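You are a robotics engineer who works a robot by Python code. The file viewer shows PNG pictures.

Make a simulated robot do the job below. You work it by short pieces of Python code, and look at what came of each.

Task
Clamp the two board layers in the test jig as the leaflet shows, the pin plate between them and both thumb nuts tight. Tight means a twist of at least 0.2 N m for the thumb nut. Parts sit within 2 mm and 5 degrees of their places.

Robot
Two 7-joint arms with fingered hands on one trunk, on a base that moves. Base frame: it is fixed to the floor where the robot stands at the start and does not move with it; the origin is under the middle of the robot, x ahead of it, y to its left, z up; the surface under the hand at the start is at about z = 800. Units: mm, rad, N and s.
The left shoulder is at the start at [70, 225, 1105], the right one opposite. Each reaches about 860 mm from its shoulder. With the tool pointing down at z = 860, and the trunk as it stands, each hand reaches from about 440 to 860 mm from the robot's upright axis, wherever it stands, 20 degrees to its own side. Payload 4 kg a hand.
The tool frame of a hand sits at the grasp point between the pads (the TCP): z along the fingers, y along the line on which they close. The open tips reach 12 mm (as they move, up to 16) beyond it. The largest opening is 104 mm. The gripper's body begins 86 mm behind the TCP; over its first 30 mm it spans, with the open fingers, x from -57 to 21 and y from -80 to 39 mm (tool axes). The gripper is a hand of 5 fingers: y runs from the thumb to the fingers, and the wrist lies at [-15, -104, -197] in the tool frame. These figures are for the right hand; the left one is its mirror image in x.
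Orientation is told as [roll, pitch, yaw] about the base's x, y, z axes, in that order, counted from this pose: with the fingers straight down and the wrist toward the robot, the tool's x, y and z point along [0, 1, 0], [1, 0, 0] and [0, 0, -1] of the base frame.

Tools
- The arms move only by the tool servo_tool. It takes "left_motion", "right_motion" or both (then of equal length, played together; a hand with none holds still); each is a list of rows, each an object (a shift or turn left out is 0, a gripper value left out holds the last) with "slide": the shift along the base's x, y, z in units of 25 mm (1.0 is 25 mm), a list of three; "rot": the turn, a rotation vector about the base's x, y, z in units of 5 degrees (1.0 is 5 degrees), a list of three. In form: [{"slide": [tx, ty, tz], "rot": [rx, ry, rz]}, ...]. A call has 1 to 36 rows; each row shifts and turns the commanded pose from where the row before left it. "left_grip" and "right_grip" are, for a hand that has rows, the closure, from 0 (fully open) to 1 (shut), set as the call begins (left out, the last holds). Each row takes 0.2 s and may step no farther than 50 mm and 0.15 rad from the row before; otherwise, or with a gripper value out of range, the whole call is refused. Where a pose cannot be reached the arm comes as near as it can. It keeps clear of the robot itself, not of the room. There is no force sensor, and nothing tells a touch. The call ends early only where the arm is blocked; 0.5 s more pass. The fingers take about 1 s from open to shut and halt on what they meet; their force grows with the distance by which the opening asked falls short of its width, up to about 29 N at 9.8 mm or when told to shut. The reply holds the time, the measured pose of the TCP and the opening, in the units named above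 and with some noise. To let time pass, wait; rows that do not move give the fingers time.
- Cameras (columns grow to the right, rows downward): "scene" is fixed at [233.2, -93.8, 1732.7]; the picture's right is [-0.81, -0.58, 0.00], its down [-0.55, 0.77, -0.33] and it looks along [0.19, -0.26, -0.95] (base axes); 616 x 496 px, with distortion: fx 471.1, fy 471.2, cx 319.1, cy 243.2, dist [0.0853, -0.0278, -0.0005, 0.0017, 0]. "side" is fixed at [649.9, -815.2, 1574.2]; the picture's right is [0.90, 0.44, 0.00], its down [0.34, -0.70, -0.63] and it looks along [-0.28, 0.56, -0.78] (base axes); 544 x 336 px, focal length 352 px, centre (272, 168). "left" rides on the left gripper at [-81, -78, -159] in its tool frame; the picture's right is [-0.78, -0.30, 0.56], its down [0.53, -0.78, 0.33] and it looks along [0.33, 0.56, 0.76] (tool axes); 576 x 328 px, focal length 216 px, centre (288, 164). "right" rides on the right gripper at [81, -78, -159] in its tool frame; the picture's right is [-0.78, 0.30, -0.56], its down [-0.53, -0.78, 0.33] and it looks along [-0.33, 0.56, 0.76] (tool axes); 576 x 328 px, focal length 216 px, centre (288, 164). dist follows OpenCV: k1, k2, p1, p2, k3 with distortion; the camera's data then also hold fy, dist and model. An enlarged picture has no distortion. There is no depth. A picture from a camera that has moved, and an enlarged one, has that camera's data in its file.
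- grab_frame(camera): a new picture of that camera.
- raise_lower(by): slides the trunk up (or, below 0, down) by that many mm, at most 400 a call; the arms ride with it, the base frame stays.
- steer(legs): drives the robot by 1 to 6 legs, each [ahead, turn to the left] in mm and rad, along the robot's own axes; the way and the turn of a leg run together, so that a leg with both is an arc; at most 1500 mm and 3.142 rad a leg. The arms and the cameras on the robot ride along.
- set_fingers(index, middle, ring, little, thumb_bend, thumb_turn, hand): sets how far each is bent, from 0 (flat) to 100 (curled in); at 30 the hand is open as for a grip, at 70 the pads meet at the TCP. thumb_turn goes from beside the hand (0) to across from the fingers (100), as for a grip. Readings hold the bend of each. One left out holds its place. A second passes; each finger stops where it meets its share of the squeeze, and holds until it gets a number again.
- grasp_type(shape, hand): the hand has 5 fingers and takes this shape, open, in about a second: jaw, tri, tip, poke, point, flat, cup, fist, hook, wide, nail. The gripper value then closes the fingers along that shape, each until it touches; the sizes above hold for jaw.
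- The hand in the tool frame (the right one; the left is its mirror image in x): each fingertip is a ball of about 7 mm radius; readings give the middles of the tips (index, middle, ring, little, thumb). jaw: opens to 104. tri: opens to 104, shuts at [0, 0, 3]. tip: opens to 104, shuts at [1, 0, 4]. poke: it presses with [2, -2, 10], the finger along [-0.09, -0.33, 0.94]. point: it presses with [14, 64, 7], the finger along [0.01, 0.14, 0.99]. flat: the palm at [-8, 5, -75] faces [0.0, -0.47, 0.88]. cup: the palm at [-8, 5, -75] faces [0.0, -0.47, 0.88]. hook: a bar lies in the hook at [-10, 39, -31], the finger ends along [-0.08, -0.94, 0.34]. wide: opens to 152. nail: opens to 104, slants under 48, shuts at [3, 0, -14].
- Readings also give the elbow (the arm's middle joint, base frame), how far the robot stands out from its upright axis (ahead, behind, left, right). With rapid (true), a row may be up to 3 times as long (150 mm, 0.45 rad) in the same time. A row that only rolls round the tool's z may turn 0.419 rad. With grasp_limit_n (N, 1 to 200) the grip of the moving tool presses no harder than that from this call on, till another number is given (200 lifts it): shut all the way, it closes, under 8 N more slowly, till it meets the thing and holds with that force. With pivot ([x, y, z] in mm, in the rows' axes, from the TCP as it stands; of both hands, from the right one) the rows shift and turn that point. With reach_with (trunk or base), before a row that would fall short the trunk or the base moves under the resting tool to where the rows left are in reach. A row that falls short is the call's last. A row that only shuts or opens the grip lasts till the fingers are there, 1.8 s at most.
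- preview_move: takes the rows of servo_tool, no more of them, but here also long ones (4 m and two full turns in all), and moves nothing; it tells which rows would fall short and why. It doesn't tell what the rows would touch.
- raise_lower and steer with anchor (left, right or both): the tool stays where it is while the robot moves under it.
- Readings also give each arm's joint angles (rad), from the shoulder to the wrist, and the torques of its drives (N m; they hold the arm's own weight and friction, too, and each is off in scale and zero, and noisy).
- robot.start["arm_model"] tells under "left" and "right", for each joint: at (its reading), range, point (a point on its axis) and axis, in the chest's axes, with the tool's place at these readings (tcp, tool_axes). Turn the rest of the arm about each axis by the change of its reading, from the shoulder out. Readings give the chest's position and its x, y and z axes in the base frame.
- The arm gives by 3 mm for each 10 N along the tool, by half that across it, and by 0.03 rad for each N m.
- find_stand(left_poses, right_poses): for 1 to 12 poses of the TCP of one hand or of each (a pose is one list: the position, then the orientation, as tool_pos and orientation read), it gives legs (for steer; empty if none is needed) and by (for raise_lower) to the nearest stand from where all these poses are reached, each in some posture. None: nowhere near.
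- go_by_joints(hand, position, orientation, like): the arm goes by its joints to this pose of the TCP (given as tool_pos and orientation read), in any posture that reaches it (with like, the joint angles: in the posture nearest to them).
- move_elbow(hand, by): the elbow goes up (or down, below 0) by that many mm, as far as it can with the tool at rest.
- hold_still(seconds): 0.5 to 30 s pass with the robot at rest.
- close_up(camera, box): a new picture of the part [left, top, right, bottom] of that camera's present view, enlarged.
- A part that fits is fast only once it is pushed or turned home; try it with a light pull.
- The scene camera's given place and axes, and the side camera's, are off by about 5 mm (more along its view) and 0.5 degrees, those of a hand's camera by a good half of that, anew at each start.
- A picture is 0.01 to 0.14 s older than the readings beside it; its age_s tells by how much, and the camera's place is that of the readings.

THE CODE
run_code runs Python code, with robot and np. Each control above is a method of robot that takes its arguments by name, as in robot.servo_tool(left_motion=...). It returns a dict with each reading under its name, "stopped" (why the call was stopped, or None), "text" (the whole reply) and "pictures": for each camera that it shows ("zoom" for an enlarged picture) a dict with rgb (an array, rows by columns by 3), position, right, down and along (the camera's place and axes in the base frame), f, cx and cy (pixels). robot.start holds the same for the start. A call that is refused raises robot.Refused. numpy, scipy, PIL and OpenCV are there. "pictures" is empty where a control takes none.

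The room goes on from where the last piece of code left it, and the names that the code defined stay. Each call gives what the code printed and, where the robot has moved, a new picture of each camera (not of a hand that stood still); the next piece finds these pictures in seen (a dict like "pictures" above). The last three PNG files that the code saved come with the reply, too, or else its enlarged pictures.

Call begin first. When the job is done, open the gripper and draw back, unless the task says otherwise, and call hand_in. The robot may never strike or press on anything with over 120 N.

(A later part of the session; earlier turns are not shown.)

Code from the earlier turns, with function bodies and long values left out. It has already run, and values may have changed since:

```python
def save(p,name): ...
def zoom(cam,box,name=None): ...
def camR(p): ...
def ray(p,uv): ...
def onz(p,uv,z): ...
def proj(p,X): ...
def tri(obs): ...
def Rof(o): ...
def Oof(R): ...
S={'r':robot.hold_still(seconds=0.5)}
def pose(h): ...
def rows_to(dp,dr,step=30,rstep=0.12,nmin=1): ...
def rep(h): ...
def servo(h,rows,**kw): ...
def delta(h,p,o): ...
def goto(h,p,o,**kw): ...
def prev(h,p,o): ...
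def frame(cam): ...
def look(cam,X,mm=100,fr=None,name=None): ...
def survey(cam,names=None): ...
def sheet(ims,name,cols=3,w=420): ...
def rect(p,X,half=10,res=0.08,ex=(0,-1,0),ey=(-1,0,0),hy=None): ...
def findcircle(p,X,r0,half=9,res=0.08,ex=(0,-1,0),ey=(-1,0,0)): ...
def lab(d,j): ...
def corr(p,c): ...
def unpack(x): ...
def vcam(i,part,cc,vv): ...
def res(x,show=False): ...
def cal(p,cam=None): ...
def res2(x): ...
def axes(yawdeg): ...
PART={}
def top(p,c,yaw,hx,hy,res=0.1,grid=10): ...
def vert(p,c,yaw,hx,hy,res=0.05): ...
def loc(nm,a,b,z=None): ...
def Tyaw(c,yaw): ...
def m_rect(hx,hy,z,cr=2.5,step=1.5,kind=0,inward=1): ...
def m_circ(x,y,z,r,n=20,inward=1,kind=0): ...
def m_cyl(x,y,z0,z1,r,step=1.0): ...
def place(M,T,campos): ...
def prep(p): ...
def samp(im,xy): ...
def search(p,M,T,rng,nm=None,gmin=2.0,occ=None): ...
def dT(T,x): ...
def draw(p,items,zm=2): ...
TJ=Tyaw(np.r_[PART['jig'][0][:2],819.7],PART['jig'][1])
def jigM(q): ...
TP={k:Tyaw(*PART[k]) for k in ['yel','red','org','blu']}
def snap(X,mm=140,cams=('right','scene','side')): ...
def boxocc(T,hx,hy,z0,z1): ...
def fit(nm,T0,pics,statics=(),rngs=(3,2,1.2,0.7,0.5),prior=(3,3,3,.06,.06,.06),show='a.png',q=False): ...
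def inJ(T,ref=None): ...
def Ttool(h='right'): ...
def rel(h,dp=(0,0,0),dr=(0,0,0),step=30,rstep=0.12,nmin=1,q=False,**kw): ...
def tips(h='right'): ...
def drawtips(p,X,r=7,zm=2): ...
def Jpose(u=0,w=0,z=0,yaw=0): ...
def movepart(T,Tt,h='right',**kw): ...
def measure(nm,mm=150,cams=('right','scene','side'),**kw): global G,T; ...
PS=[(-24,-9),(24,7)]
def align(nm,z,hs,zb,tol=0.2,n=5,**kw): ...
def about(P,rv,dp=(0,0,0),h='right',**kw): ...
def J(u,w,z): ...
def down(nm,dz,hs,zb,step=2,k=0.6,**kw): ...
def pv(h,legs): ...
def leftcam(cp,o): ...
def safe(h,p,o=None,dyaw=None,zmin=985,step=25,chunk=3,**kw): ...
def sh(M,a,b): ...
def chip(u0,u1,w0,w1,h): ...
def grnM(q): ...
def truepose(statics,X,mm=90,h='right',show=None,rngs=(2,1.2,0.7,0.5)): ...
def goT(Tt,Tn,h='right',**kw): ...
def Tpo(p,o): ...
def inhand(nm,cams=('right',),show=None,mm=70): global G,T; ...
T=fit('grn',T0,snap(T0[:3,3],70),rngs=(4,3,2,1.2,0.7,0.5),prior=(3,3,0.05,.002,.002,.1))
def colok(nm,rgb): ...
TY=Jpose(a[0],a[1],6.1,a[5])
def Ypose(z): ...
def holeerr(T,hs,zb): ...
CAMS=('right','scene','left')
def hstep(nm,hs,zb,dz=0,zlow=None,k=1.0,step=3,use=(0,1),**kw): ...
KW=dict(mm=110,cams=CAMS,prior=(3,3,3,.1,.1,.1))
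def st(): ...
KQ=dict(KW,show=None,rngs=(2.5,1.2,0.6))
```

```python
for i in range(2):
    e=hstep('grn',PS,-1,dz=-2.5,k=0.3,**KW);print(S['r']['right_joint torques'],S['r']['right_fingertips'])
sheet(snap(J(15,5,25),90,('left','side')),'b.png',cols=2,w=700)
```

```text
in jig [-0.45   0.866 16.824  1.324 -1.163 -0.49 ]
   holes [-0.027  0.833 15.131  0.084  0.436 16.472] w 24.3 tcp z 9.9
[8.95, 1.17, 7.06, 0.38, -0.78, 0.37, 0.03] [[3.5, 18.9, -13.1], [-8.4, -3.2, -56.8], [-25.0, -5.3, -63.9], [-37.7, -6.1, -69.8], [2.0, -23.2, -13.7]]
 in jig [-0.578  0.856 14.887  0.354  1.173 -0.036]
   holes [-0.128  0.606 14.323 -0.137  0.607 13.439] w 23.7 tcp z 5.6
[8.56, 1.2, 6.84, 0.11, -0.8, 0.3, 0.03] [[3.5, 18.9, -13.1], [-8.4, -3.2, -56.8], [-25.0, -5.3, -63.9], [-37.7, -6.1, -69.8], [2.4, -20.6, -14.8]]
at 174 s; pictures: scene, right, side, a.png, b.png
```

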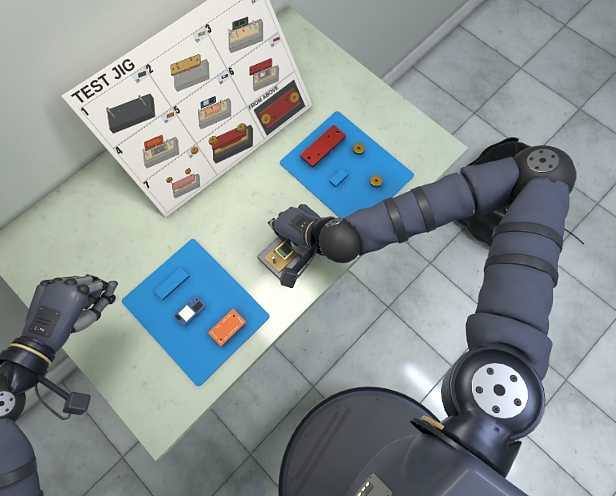

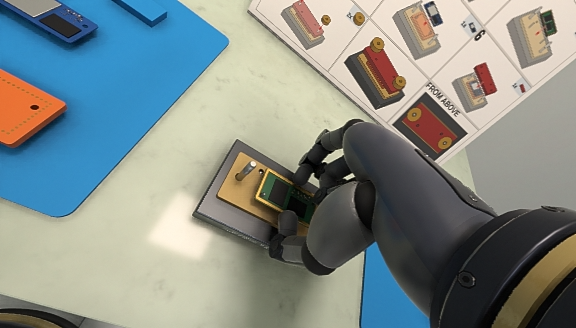

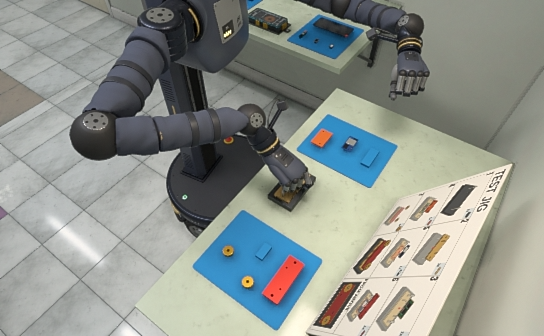

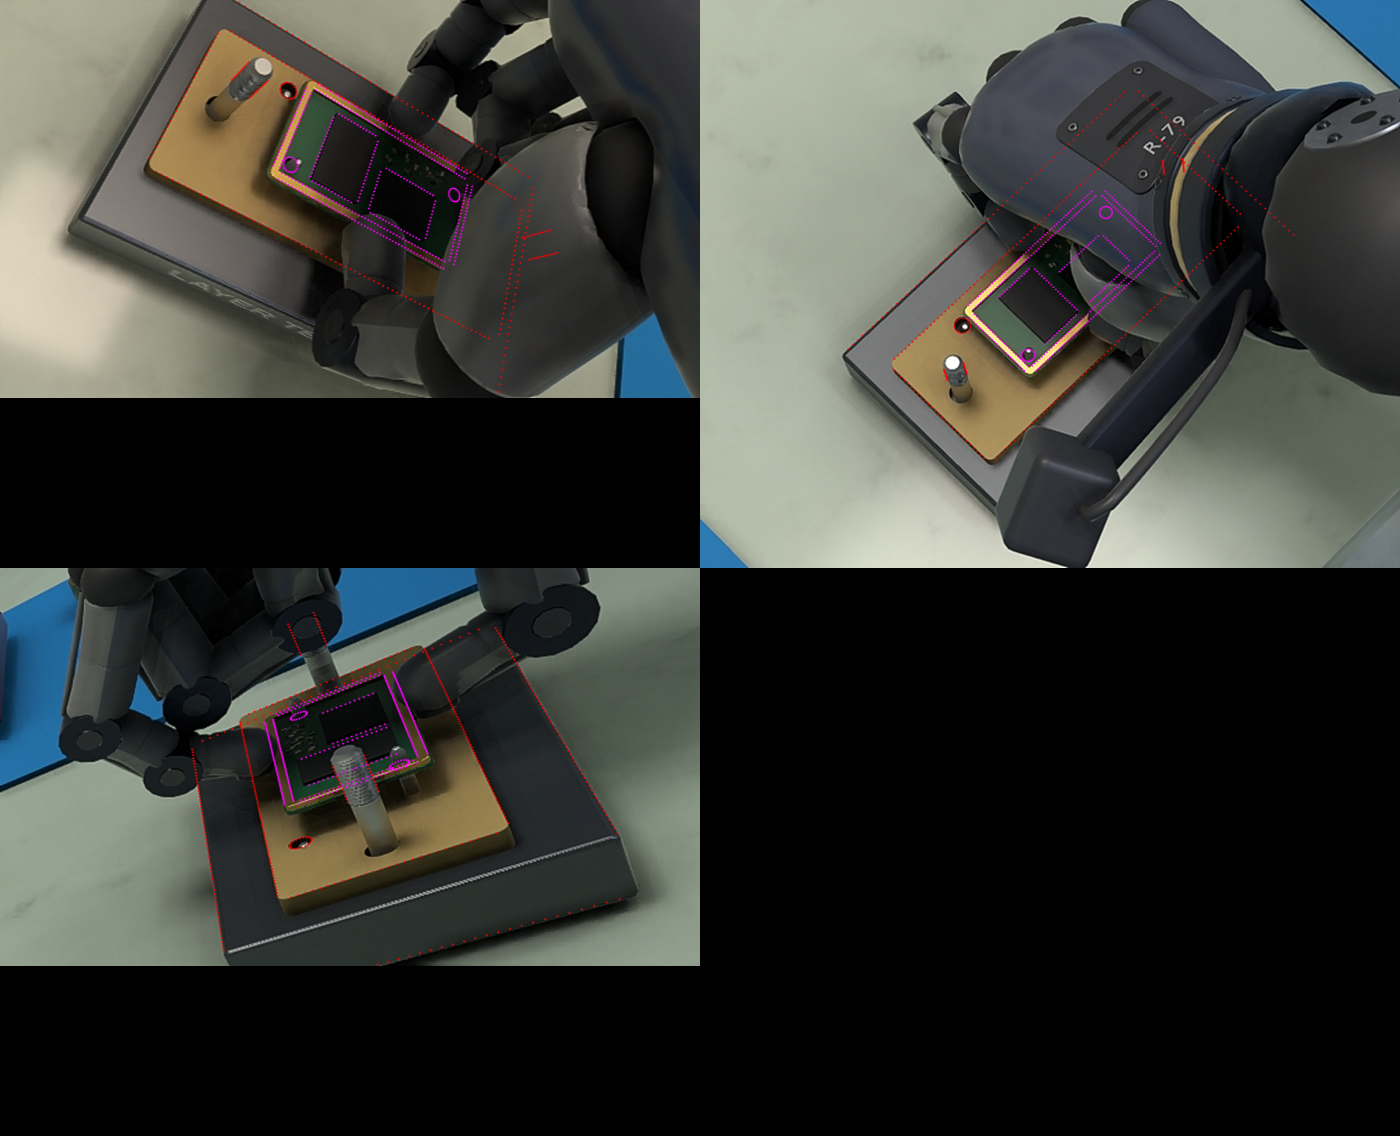

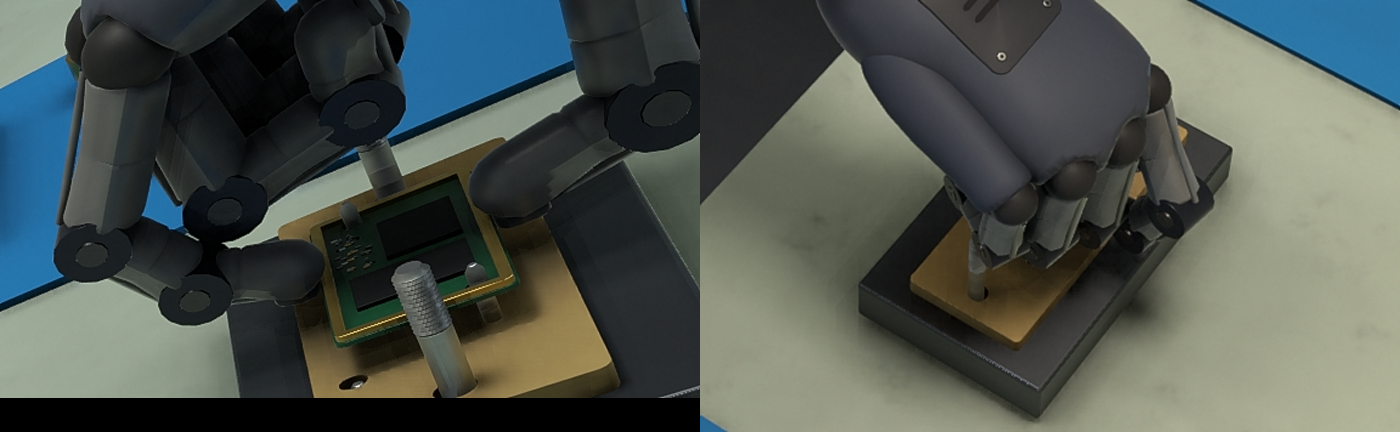

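```python
r=rel('right',right_grip=0.66,nmin=2);print(r['right_fingertips'])
rel('right',[0,0,60],step=12)
goto('right',[455,-400,920],[0,0,-9.5])
Ty=fit('yelS',TY,snap(J(0,0,10),130,('scene','side','left','right')),[('jig',TJ)],rngs=(1.5,1,0.6,0.4),show=None);print(inJ(Ty))
a=inJ(Ty);TY=Jpose(a[0],a[1],6.1,a[5]);PO=a.copy();ST=[('jig',TJ),('yelS',TY)]
T=fit('grn',Ypose(7.2),snap(J(0,0,10),110,('scene','side','left','right')),ST);print(inJ(T))
```

```text
right [465.5, -307.5, 825.0] [  4.13  -1.09 -10.54] w 34.7 q [1.454, 1.367, -1.765, 2.26, 0.705, -1.054, 1.368] stop None t 175.8
   meas-cmd [0.056 0.799 0.134] [0.34  0.09  0.183]
[[2.1, 25.2, -13.2], [-8.9, -4.5, -47.3], [-24.7, -7.3, -56.9], [-36.2, -8.3, -62.5], [2.4, -26.0, -15.4]]
right [465.1, -306.8, 885.8] [  4.07  -1.09 -10.54] w 34.7 q [1.557, 1.398, -1.658, 2.3, 0.899, -1.166, 1.26] stop None t 177.2
   meas-cmd [-0.344  1.499  0.934] [0.284 0.101 0.182]
right [454.3, -401.6, 920.3] [-0.17 -0.29 -9.63] w 34.7 q [1.6, 1.6, -1.566, 2.197, 1.11, -1.145, 0.866] stop None t 178.5
   meas-cmd [-1.044 -0.101  1.234] [ 0.07  -0.137  0.04 ]
 fit scene:204/206(0.04) scene*:135/141(0.05) side:125/137(0.02) side*:117/133(0.05) left:199/205(0.03) left*:142/204(0.06) right:201/207(0.02) right*:169/174(0.03)
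 sd [0.016 0.025 0.046 0.05  0.104 0.024] cam shifts [('left', array([-0.14, -0.52,  0.81])), ('right', array([-0.82, -0.9 , -0.58]))]
[-0.357  0.455  6.047 -0.309  0.029  0.062]
 fit scene:403/434(0.04) scene*:134/140(0.05) scene*:199/199(0.07) side:101/198(0.14) side*:117/135(0.05) side*:117/127(0.07) left:198/400(0.15) left*:141/192(0.04) left*:199/201(0.03) right:381/400(0.02) right*:150/160(0.03) right*:196/196(0.02)
 sd [0.014 0.019 0.036 0.088 0.147 0.041] cam shifts [('left', array([-0.27, -0.34,  0.93])), ('right', array([-0.96, -0.65, -0.51]))]
[-0.06   0.631  7.439 -0.353 -0.115 -0.263]
at 178 s; pictures: scene, right, side, a.png
```

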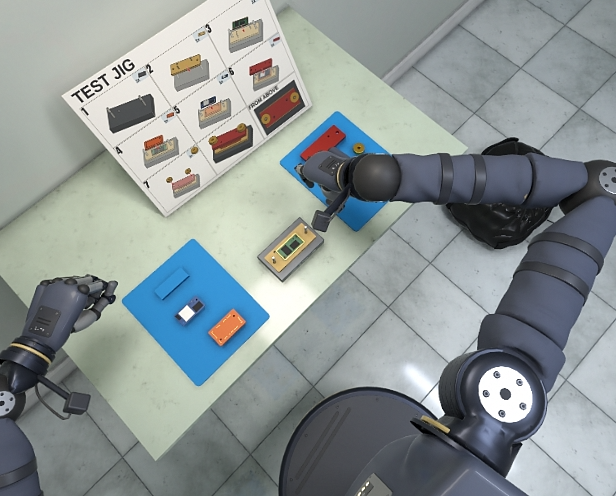

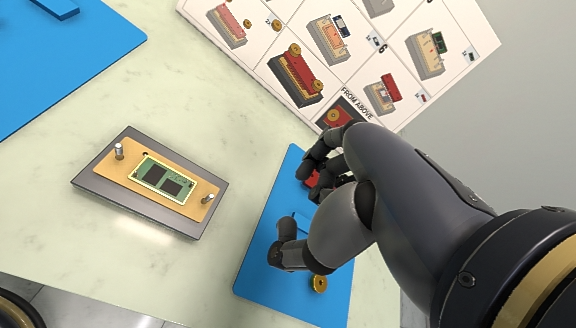

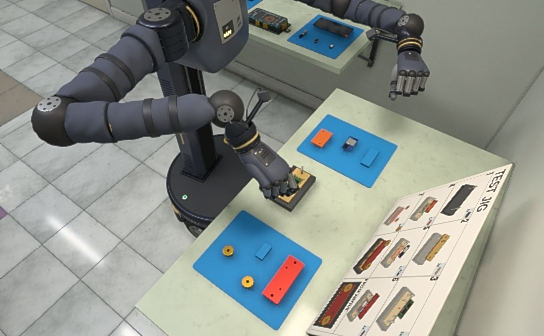

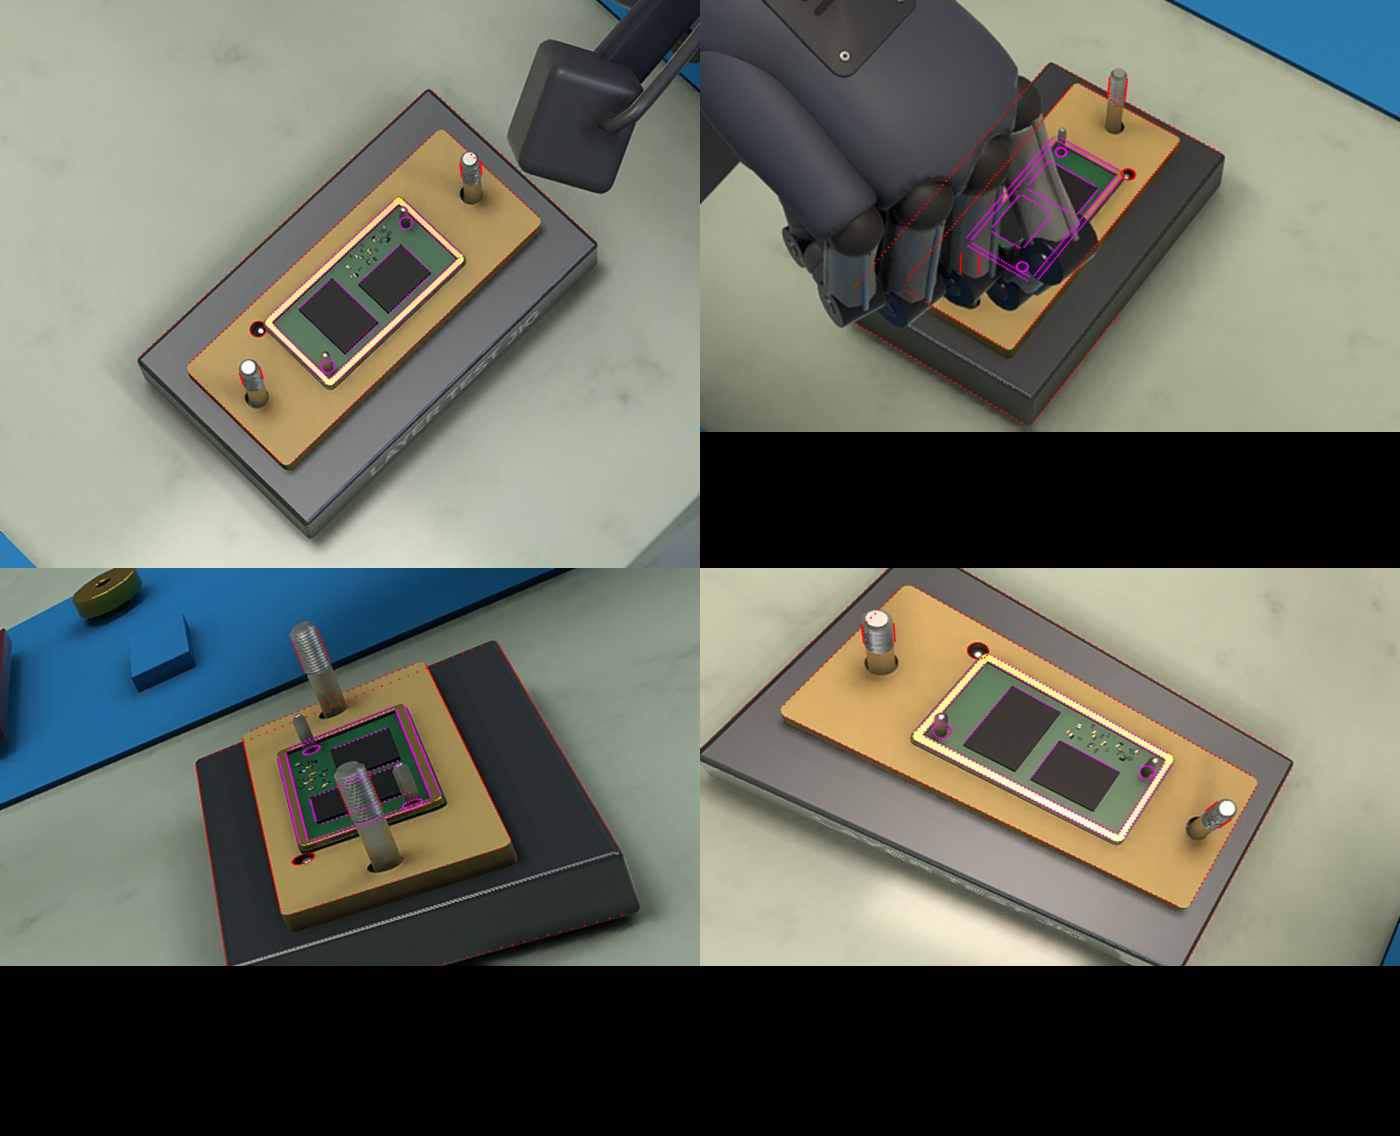

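```python
TGR=T.copy()
S['r']=robot.grasp_type(shape='tri',hand='right')
c,y=PART['org'];print(c,y)
rel('right',right_grip=0.44,q=True,nmin=2)
ok=safe('right',[c[0],c[1],900],[0,0,y],chunk=3)
if ok:
    safe('right',[c[0],c[1],835],[0,0,y],step=15)
    SG=[('org',TP['org'])];Tt=truepose(SG,c,80,show='a.png')
    T=fit('org',TP['org'],snap(c,80,('right','scene','side','left')),show='b.png');print(inJ(T,TP['org']))
```

```text
[ 469.626 -103.144  815.639] -9.459509059561594
right [468.9, -101.1, 900.4] [ 0.   -0.11 -9.45] w 57.7 q [1.522, 0.653, -1.567, 2.225, 0.883, -1.674, 1.702] stop None t 185.5
  elbows [[137, -548, 1110], [212, -522, 1103], [286, -475, 1098], [343, -409, 1097]]
right [470.4, -103.0, 833.0] [ 0.4   0.4  -9.34] w 57.7 q [1.389, 0.654, -1.655, 2.189, 0.705, -1.592, 1.731] stop None t 187.5
  elbows [[343, -408, 1077], [341, -410, 1060]]
  true [ 470.026 -102.167  833.587] [ 0.38   0.396 -9.309] read [ 470.4 -103.   833. ]
 fit right:216/219(0.03) scene:43/44(0.03) side:136/161(0.04) left:128/132(0.03)
 sd [0.038 0.047 0.092 0.121 0.149 0.067] cam shifts [('left', array([-0.28,  0.1 ,  0.19])), ('right', array([-0.25,  0.88,  0.4 ]))]
[-0.013  0.    -0.096 -0.173 -0.018 -0.05 ]
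at 187 s; pictures: scene, right, side, a.png, b.png
```

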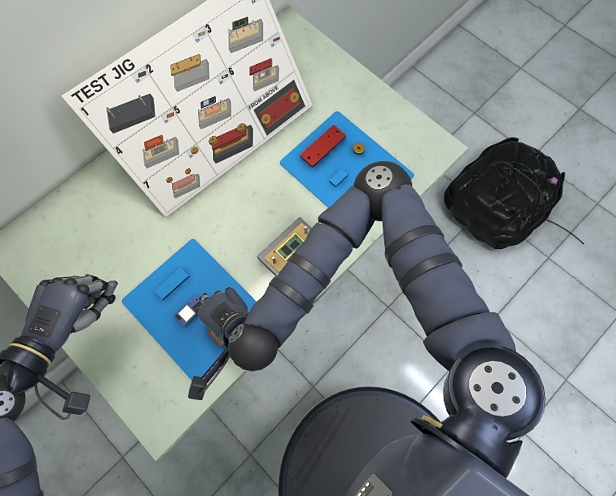

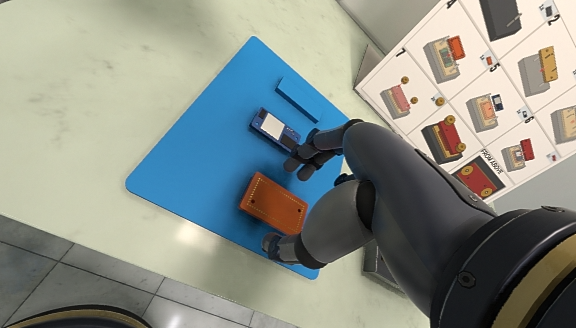

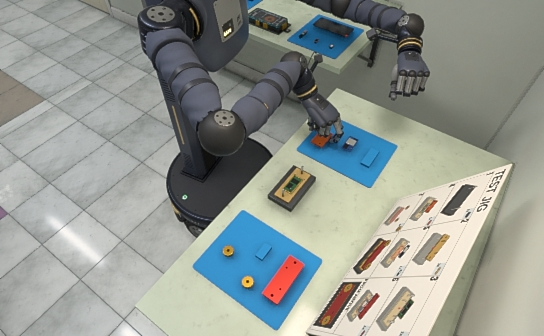

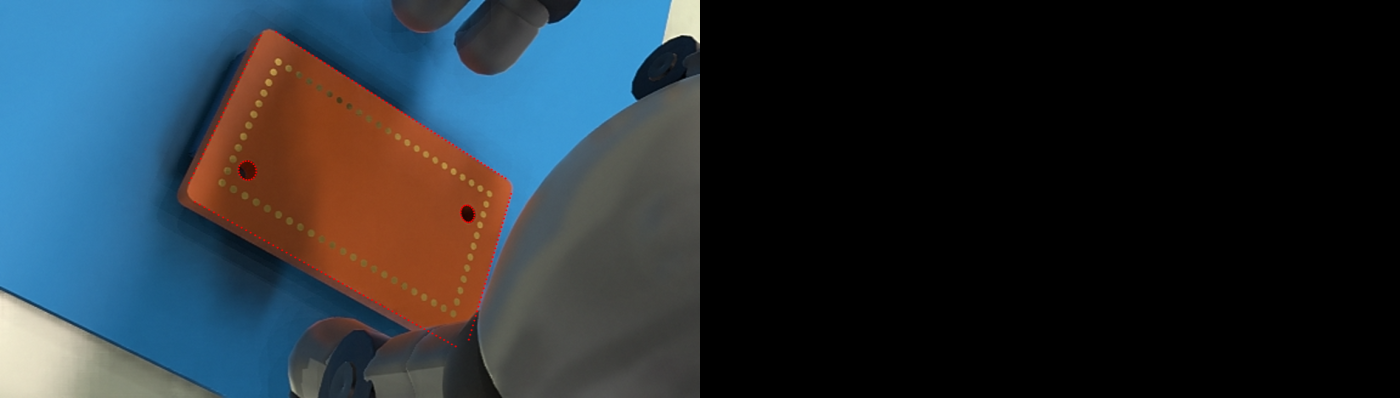

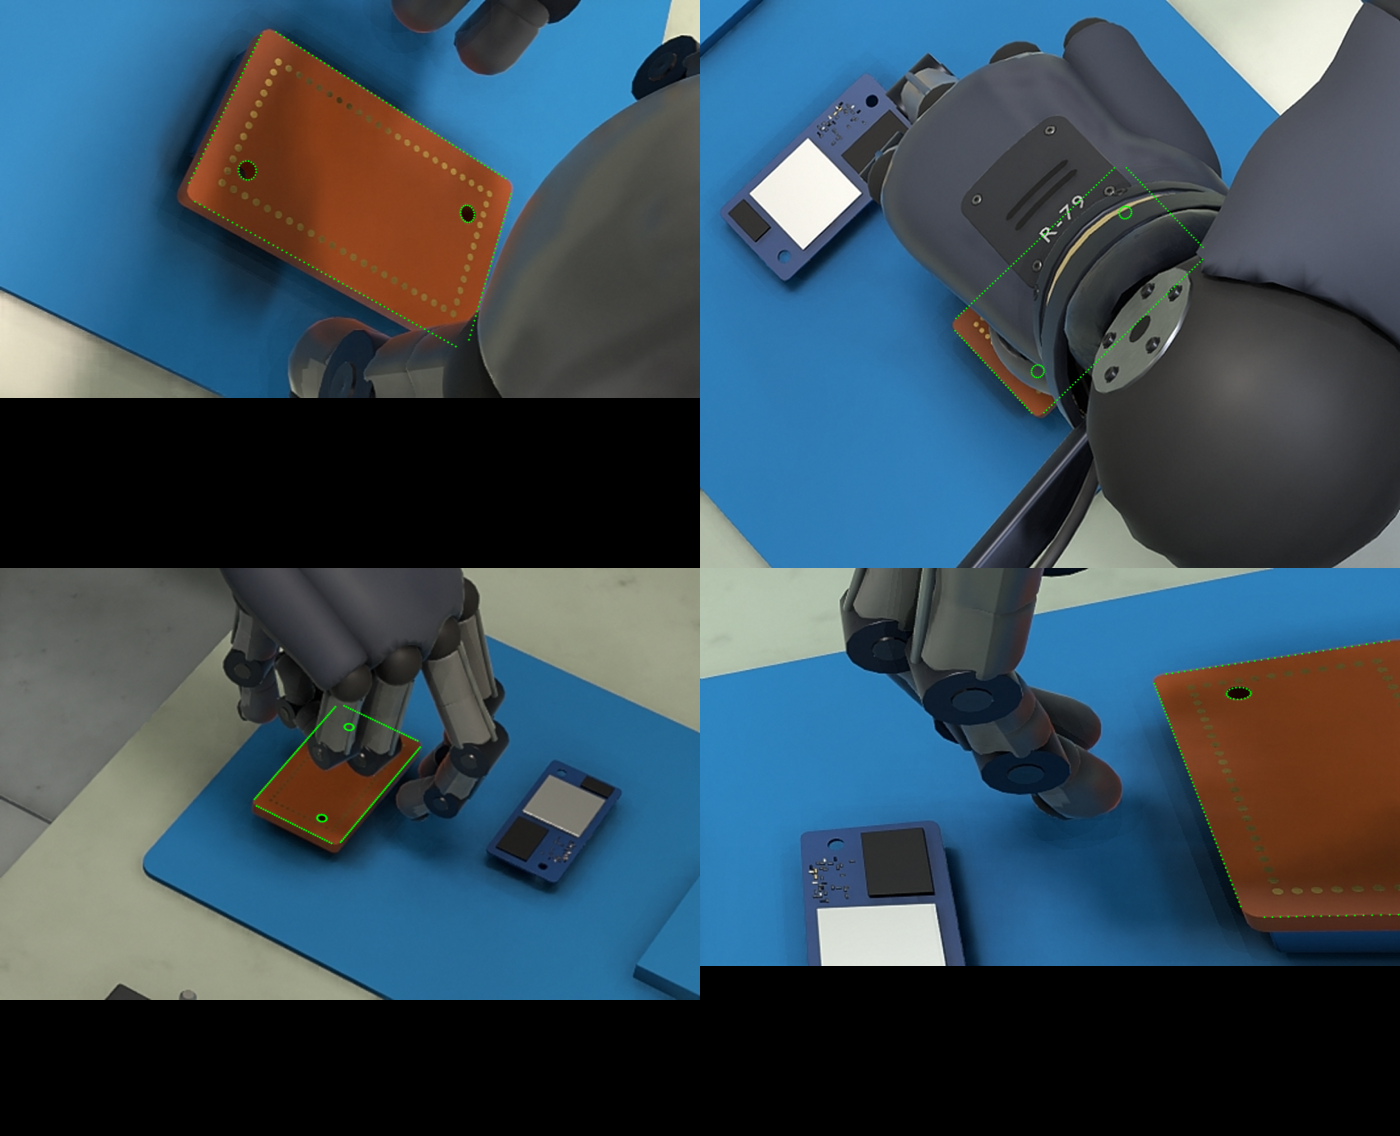

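```python
pc=(TP['org']@[0,0.7,0,1])[:3]
for z in [821,817.6]:
    goT(Tt,Tpo([pc[0],pc[1],z],[0,0,y]),step=5,q=True,nmin=2);Tt=truepose(SG,c,80)
if abs(Tt[2,3]-817.6)>0.8:
    rel('right',[0,0,817.6-Tt[2,3]],q=True,nmin=2);Tt=truepose(SG,c,80)
r=rel('right',right_grip=1.0,grasp_limit_n=8);print(r['right_fingertips'])
G=np.linalg.inv(Ttool())@TP['org']
rel('right',[0,0,24],step=8,q=True)
inhand('org',('right','scene','side','left'),show='a.png',mm=80)
```

```text
true [ 471.178 -104.102  822.818] [-0.032 -0.145 -9.356] read [ 472.2 -104.2  822.1]
  true [ 470.373 -101.544  817.993] [ 0.067 -0.122 -9.401] read [ 471.4 -103.2  817.9]
right [471.3, -103.4, 818.0] [ 0.   -0.11 -9.4 ] w 33.8 q [1.384, 0.648, -1.7, 2.175, 0.67, -1.567, 1.751] stop None t 190.8
   meas-cmd [0.375 2.136 2.238] [ 0.416 -0.172  0.361]
[[9.5, 24.4, 4.2], [-9.0, 23.8, 4.1], [-24.7, -6.7, -57.1], [-35.8, -8.3, -64.2], [-0.1, -25.8, 3.0]]
  G [-0.135 -1.578  1.589] [-0.083 -1.237 -0.644] w 33.7 [8.5, 22.6, 4.0] [-0.1, -25.8, 3.0]
at 192 s; pictures: scene, right, side, a.png
```

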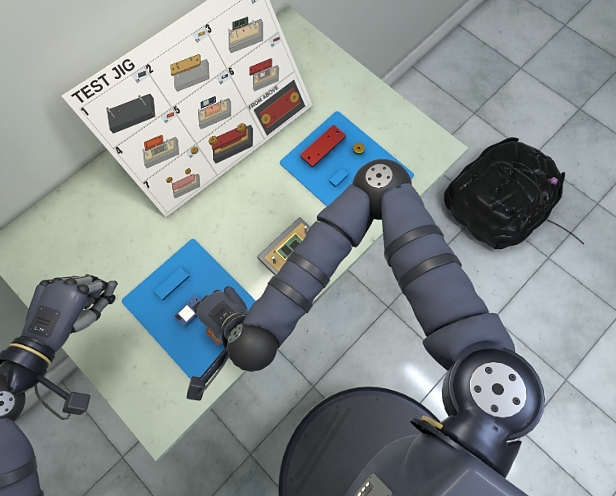

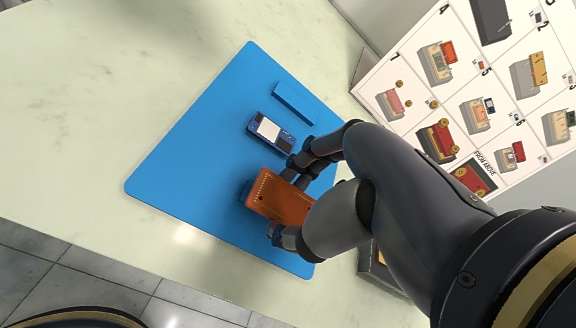

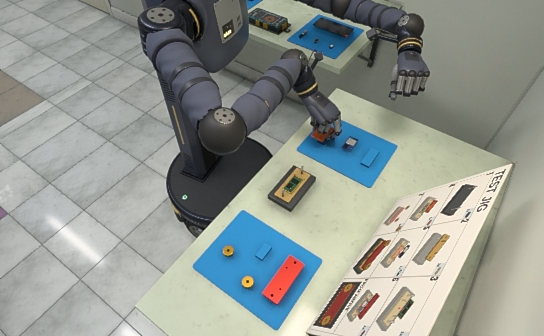

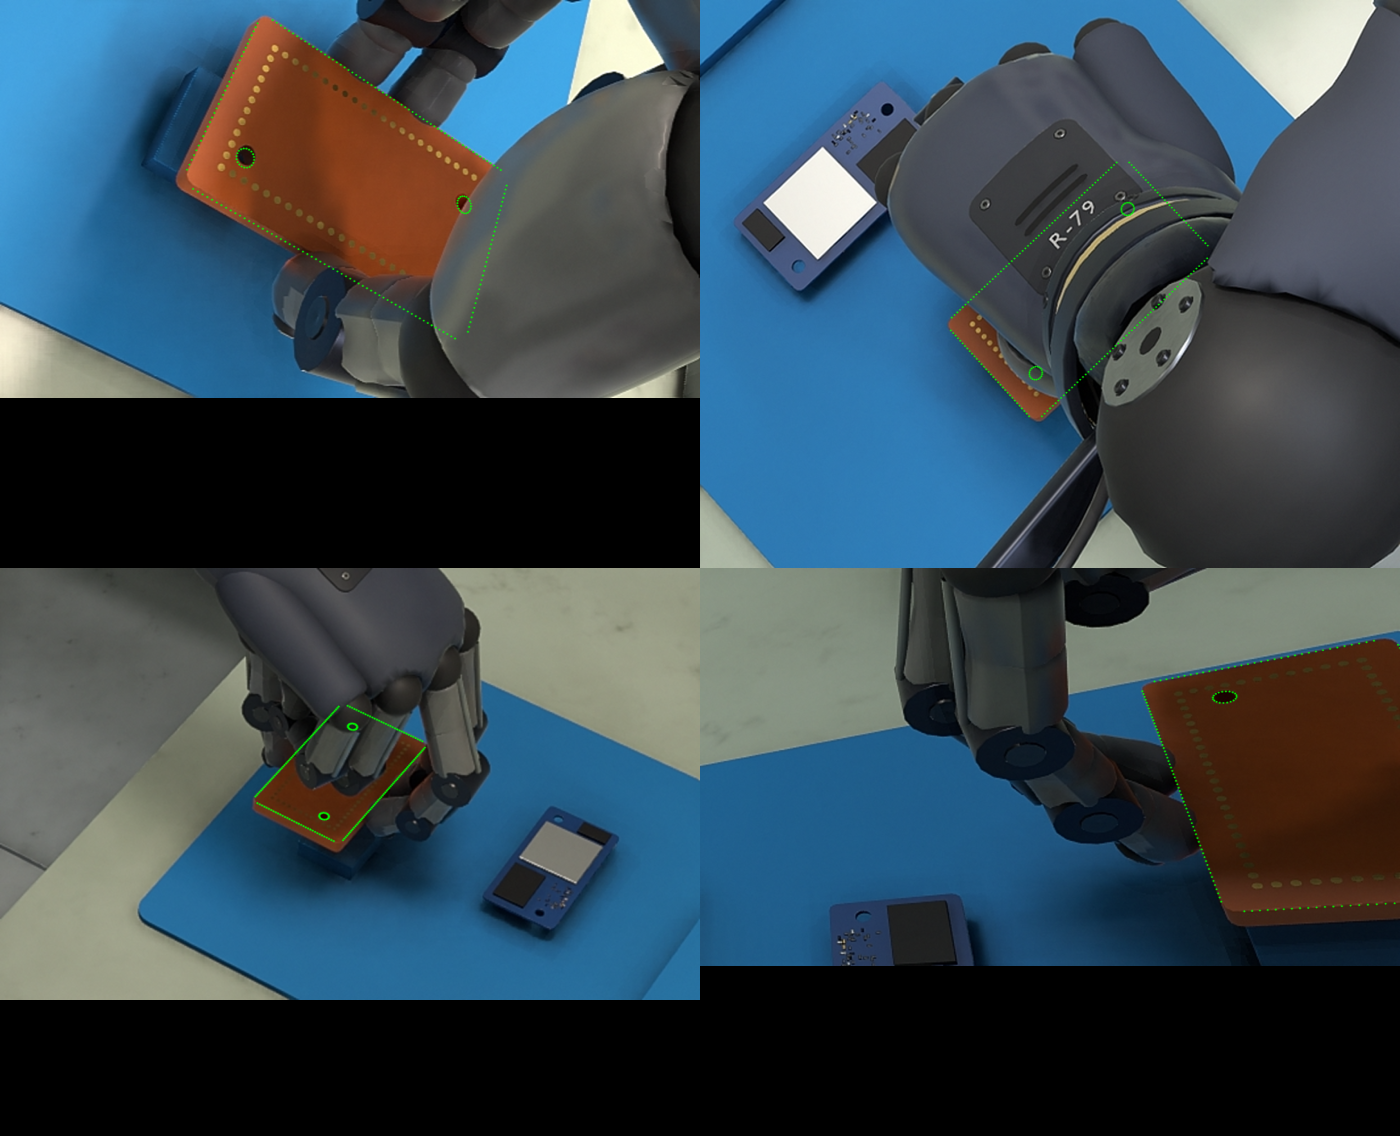

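```python
rel('right',[0,0,45],step=15,q=True)
movepart(Ttool()@G,Ypose(66),step=25);print(S['r']['right_elbow'])
movepart(Ttool()@G,Ypose(36),step=8)
KW=dict(mm=110,cams=('right','scene','left','side'),prior=(3,3,3,.1,.1,.1))
measure('org',**KW);print(holeerr(T,PS,-5).ravel())
movepart(T,Ypose(30.5),step=3,q=True);measure('org',**KW);print(holeerr(T,PS,-5).ravel())
```

```text
right [464.5, -307.0, 887.7] [ 0.92 -0.11 -9.17] w 33.7 q [1.454, 1.36, -1.545, 2.29, 0.901, -1.237, 1.215] stop None t 195.2
   meas-cmd [0.502 1.143 2.044] [ 0.21  -0.167 -0.04 ]
[158.8, -544.4, 1098.6]
right [463.9, -305.0, 857.0] [ 0.86  0.   -8.65] w 33.7 q [1.384, 1.354, -1.56, 2.283, 0.822, -1.19, 1.244] stop None t 196.4
   meas-cmd [-0.67  1.35  1.75] [-0.148 -0.019  0.075]
 fit right:136/149(0.03) right*:40/40(0.05) right*:93/99(0.03) scene:96/110(0.04) scene*:50/65(0.03) scene*:58/73(0.11) left:164/207(0.05) left*:128/143(0.06) left*:120/127(0.04) side:55/91(0.13) side*:119/137(0.06) side*:64/74(0.09)
 sd [0.026 0.036 0.05  0.079 0.137 0.053] cam shifts [('left', array([-0.28,  0.22,  0.5 ])), ('right', array([-0.86, -0.02,  0.98]))]
 in jig [-0.465 -0.803 36.634 -0.954 -0.058  0.159]
[-0.089 -1.38  31.76  -0.116 -1.301 31.542]
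 fit right:139/150(0.03) right*:35/39(0.07) right*:81/84(0.03) scene:95/111(0.08) scene*:48/73(0.05) scene*:58/71(0.10) left:181/207(0.05) left*:112/160(0.07) left*:126/128(0.05) side:52/89(0.14) side*:119/135(0.05) side*:62/71(0.09)
 sd [0.026 0.038 0.051 0.08  0.14  0.05 ] cam shifts [('left', array([0.3 , 0.28, 0.12])), ('right', array([-0.13,  0.65,  1.13]))]
 in jig [-0.576  0.113 31.087 -0.01   0.282  0.146]
[-0.231 -0.378 26.206 -0.255 -0.307 25.968]
at 197 s; pictures: scene, right, side, a.png
```

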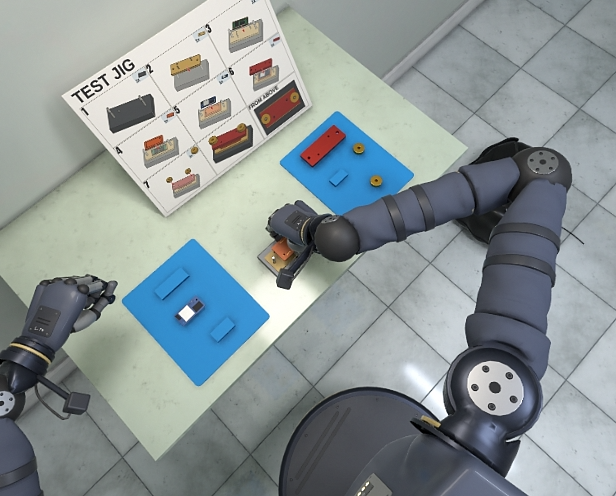

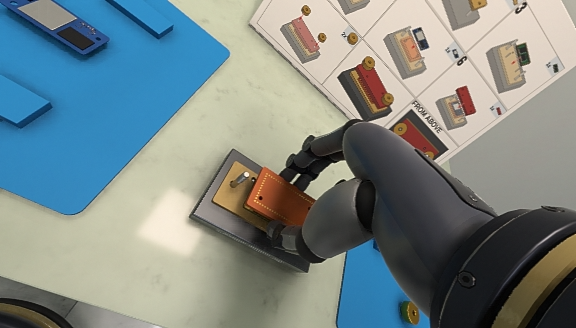

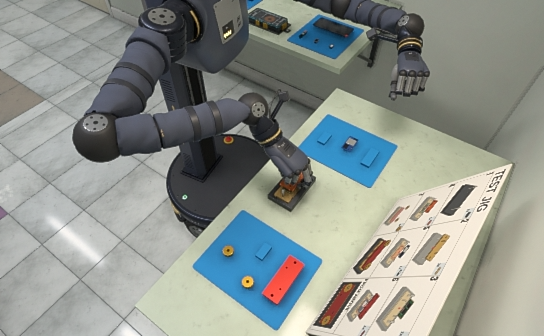

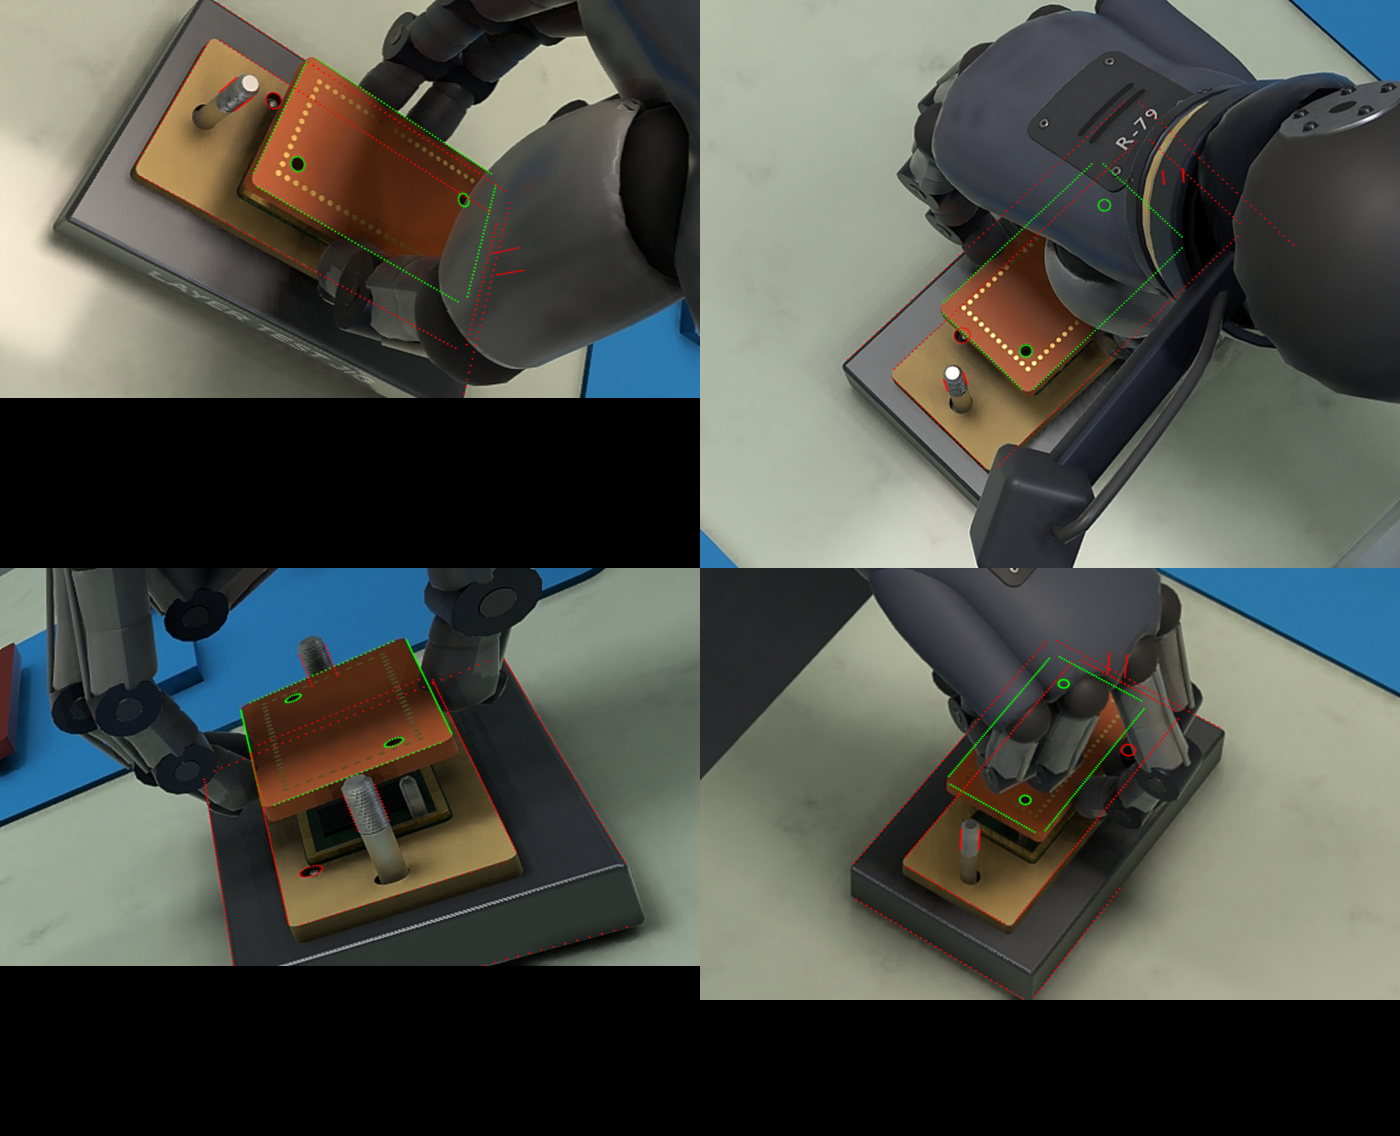

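```python
def insert(nm,hs,zb,ztip,zend,dz=2,n=12,tol=0.7):
    for i in range(n):
        e=holeerr(T,hs,zb);lat=np.linalg.norm(e[:,:2],axis=1).max();zl=e[:,2].min();zh=e[:,2].max()
        if zh<zend+0.8: return True
        if zh-zl>3.5: print('tilted');return False
        if zl>ztip-0.3 and zl<ztip+3 and lat>tol: d=min(0,ztip+1.5-zl) if zl>ztip+0.7 else 1.0
        else: d=-min(dz,zh-zend)
        hstep(nm,hs,zb,dz=d,k=0.6 if zh>ztip-1.5 else 0.3,**KW)
    return False
insert('org',PS,-5,21.1,13)
```

```text
in jig [-0.021  0.633 28.737 -0.023  0.32   0.156]
   holes [ 0.322  0.137 23.875  0.295  0.215 23.6  ] w 33.7 tcp z 29.8
 in jig [-1.125  1.033 25.926  0.033  0.22   0.131]
   holes [-0.776  0.553 21.013 -0.796  0.611 20.838] w 33.7 tcp z 25.5
 in jig [-0.631  0.013 27.731 -0.23   1.221 -1.117]
   holes [-0.556  0.037 23.281 -0.249 -0.956 22.192] w 32.2 tcp z 29.2
 in jig [-0.291  0.332 27.203 -0.215  1.692 -0.324]
   holes [-0.131  0.022 22.948 -0.047 -0.304 21.47 ] w 31.8 tcp z 28.8
 in jig [ 0.552  0.565 25.46   0.006  1.902  1.78 ]
   holes [ 1.037 -0.608 21.254  0.509  0.824 19.671] w 31.6 tcp z 26.3
 in jig [-0.638  0.736 23.445  0.013  1.516  0.194]
   holes [-0.384  0.227 19.079 -0.438  0.338 17.814] w 31.7 tcp z 23.9
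 in jig [-0.017  0.059 21.739  0.111  1.552 -0.219]
   holes [ 0.168 -0.269 17.374  0.229 -0.502 16.104] w 31.7 tcp z 23.6
 in jig [-0.331 -0.048 19.143  0.053  1.565 -0.347]
   holes [-0.166 -0.327 14.793 -0.071 -0.669 13.495] w 31.7 tcp z 19.5
 in jig [-0.417  0.043 17.342 -0.071  1.477 -0.322]
   holes [-0.241 -0.256 12.974 -0.151 -0.579 11.716] w 31.7 tcp z 18.2
at 204 s; pictures: scene, right, side, a.png
```

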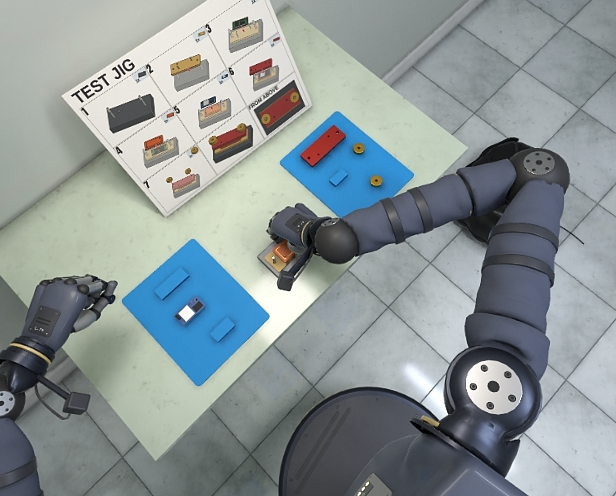

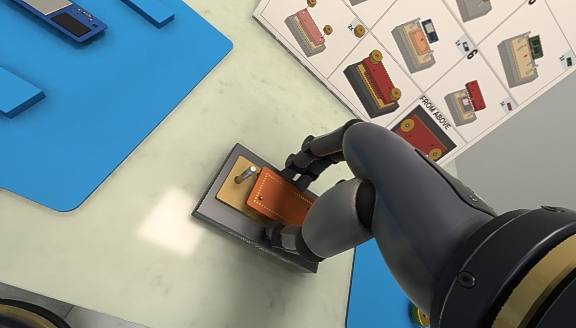

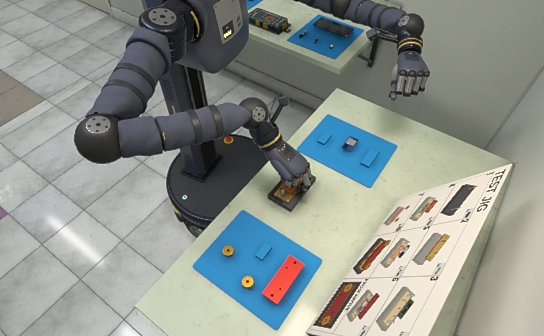

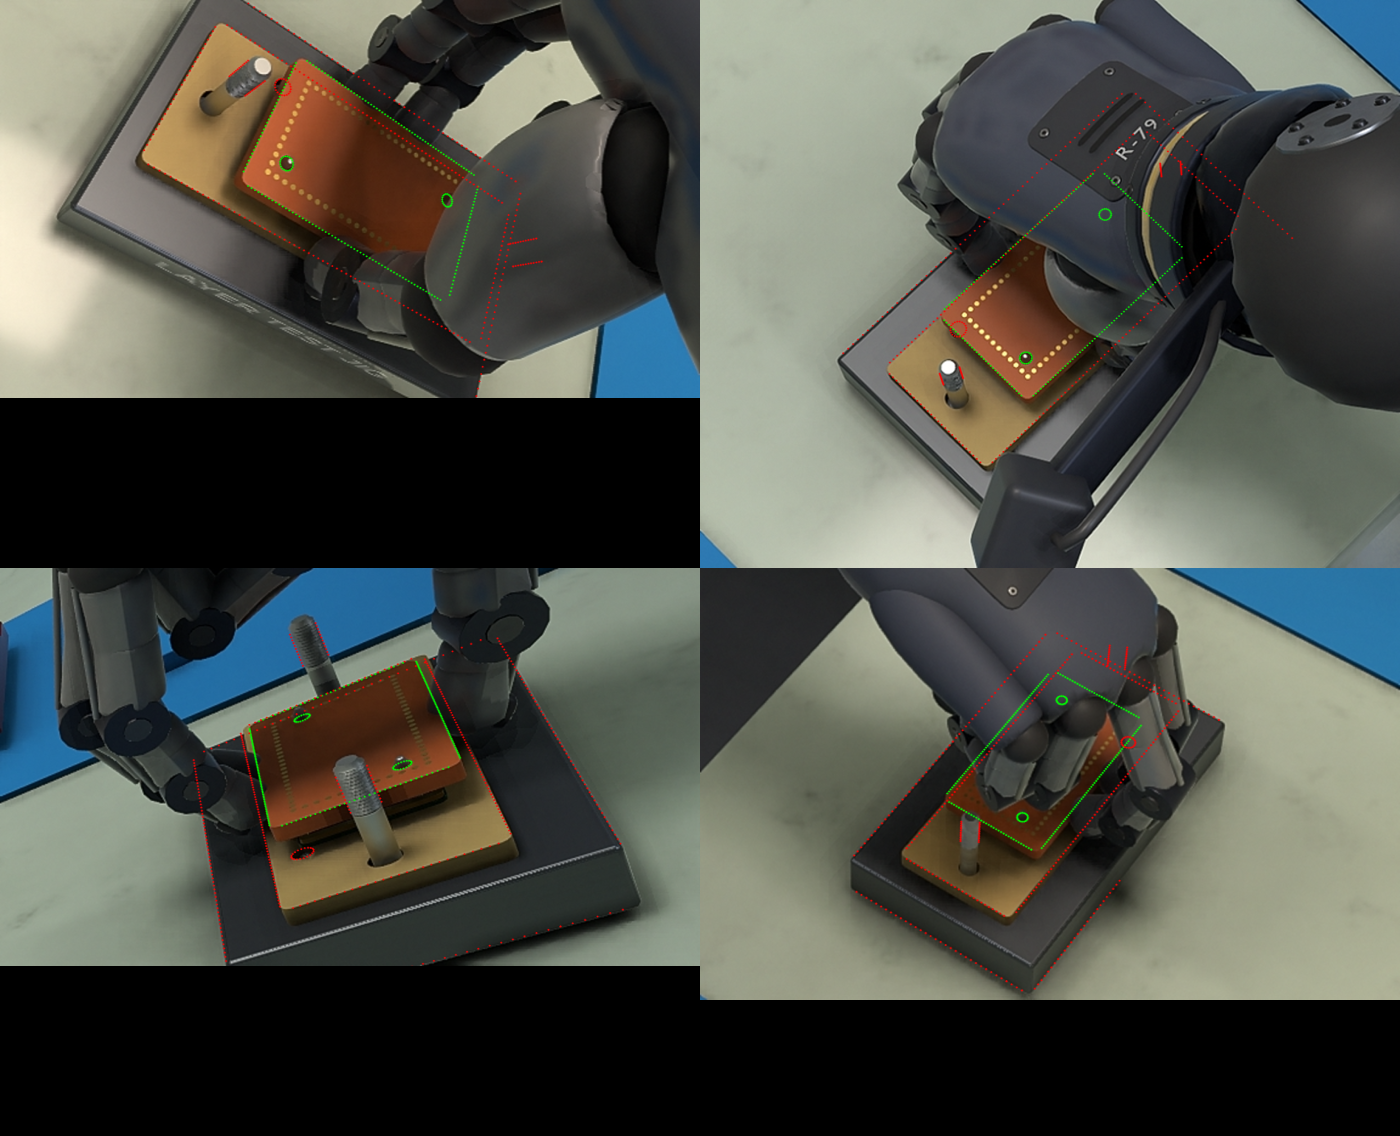

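```python
rel('right',[0,0,-1.2],q=True)
r=rel('right',right_grip=0.48,nmin=2)
rel('right',[0,0,60],step=12)
goto('right',[440,-420,920],[0,0,-9.5])
ALL=('scene','side','left','right')
def refresh():
    global TY,PO,ST
    Ty=fit('yelS',TY,snap(J(0,0,10),130,ALL),[('jig',TJ)],rngs=(1.5,1,0.6,0.4),show=None);print('yellow',inJ(Ty))
    a=inJ(Ty);TY=Jpose(a[0],a[1],6.1,a[5]);PO=a.copy();ST=[('jig',TJ),('yelS',TY)]
refresh()
T=fit('org',Ypose(14),snap(J(0,0,10),110,ALL),ST);print(inJ(T))
```

```text
right [466.0, -305.9, 835.4] [ 1.2  -0.97 -8.71] w 53.9 q [1.326, 1.351, -1.581, 2.274, 0.733, -1.141, 1.288] stop None t 206.6
   meas-cmd [0.028 1.161 0.249] [ 0.142 -0.084  0.208]
right [465.3, -305.7, 896.2] [ 1.2  -0.97 -8.71] w 53.9 q [1.431, 1.37, -1.473, 2.306, 0.923, -1.255, 1.194] stop None t 208.1
   meas-cmd [-0.672  1.361  1.049] [ 0.142 -0.084  0.208]
right [440.1, -422.8, 920.2] [ 0.23  0.   -9.05] w 53.9 q [1.431, 1.681, -1.401, 2.189, 1.171, -1.089, 0.773] stop None t 209.4
   meas-cmd [-0.572 -1.439  1.249] [ 0.371 -0.119  0.654]
 fit scene:147/196(0.05) scene*:134/139(0.05) side:137/147(0.04) side*:128/157(0.05) left:195/200(0.04) left*:154/216(0.06) right:147/197(0.03) right*:165/171(0.03)
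 sd [0.016 0.029 0.045 0.056 0.106 0.026] cam shifts [('left', array([-0.32, -0.51,  0.39])), ('right', array([-0.52,  0.27, -0.62]))]
yellow [-0.568 -0.453  6.127 -0.345 -0.035 -0.261]
 fit scene:180/232(0.08) scene*:134/140(0.05) scene*:141/141(0.04) side:160/193(0.06) side*:130/157(0.05) side*:98/106(0.07) left:210/216(0.03) left*:140/187(0.04) left*:192/193(0.03) right:213/224(0.02) right*:156/158(0.03) right*:139/139(0.02)
 sd [0.014 0.022 0.033 0.058 0.112 0.035] cam shifts [('left', array([-0.46, -0.51,  0.93])), ('right', array([-0.71,  0.39, -0.52]))]
[-0.462 -0.268 13.709 -0.272 -0.041  0.166]
at 209 s; pictures: scene, right, side, a.png
```

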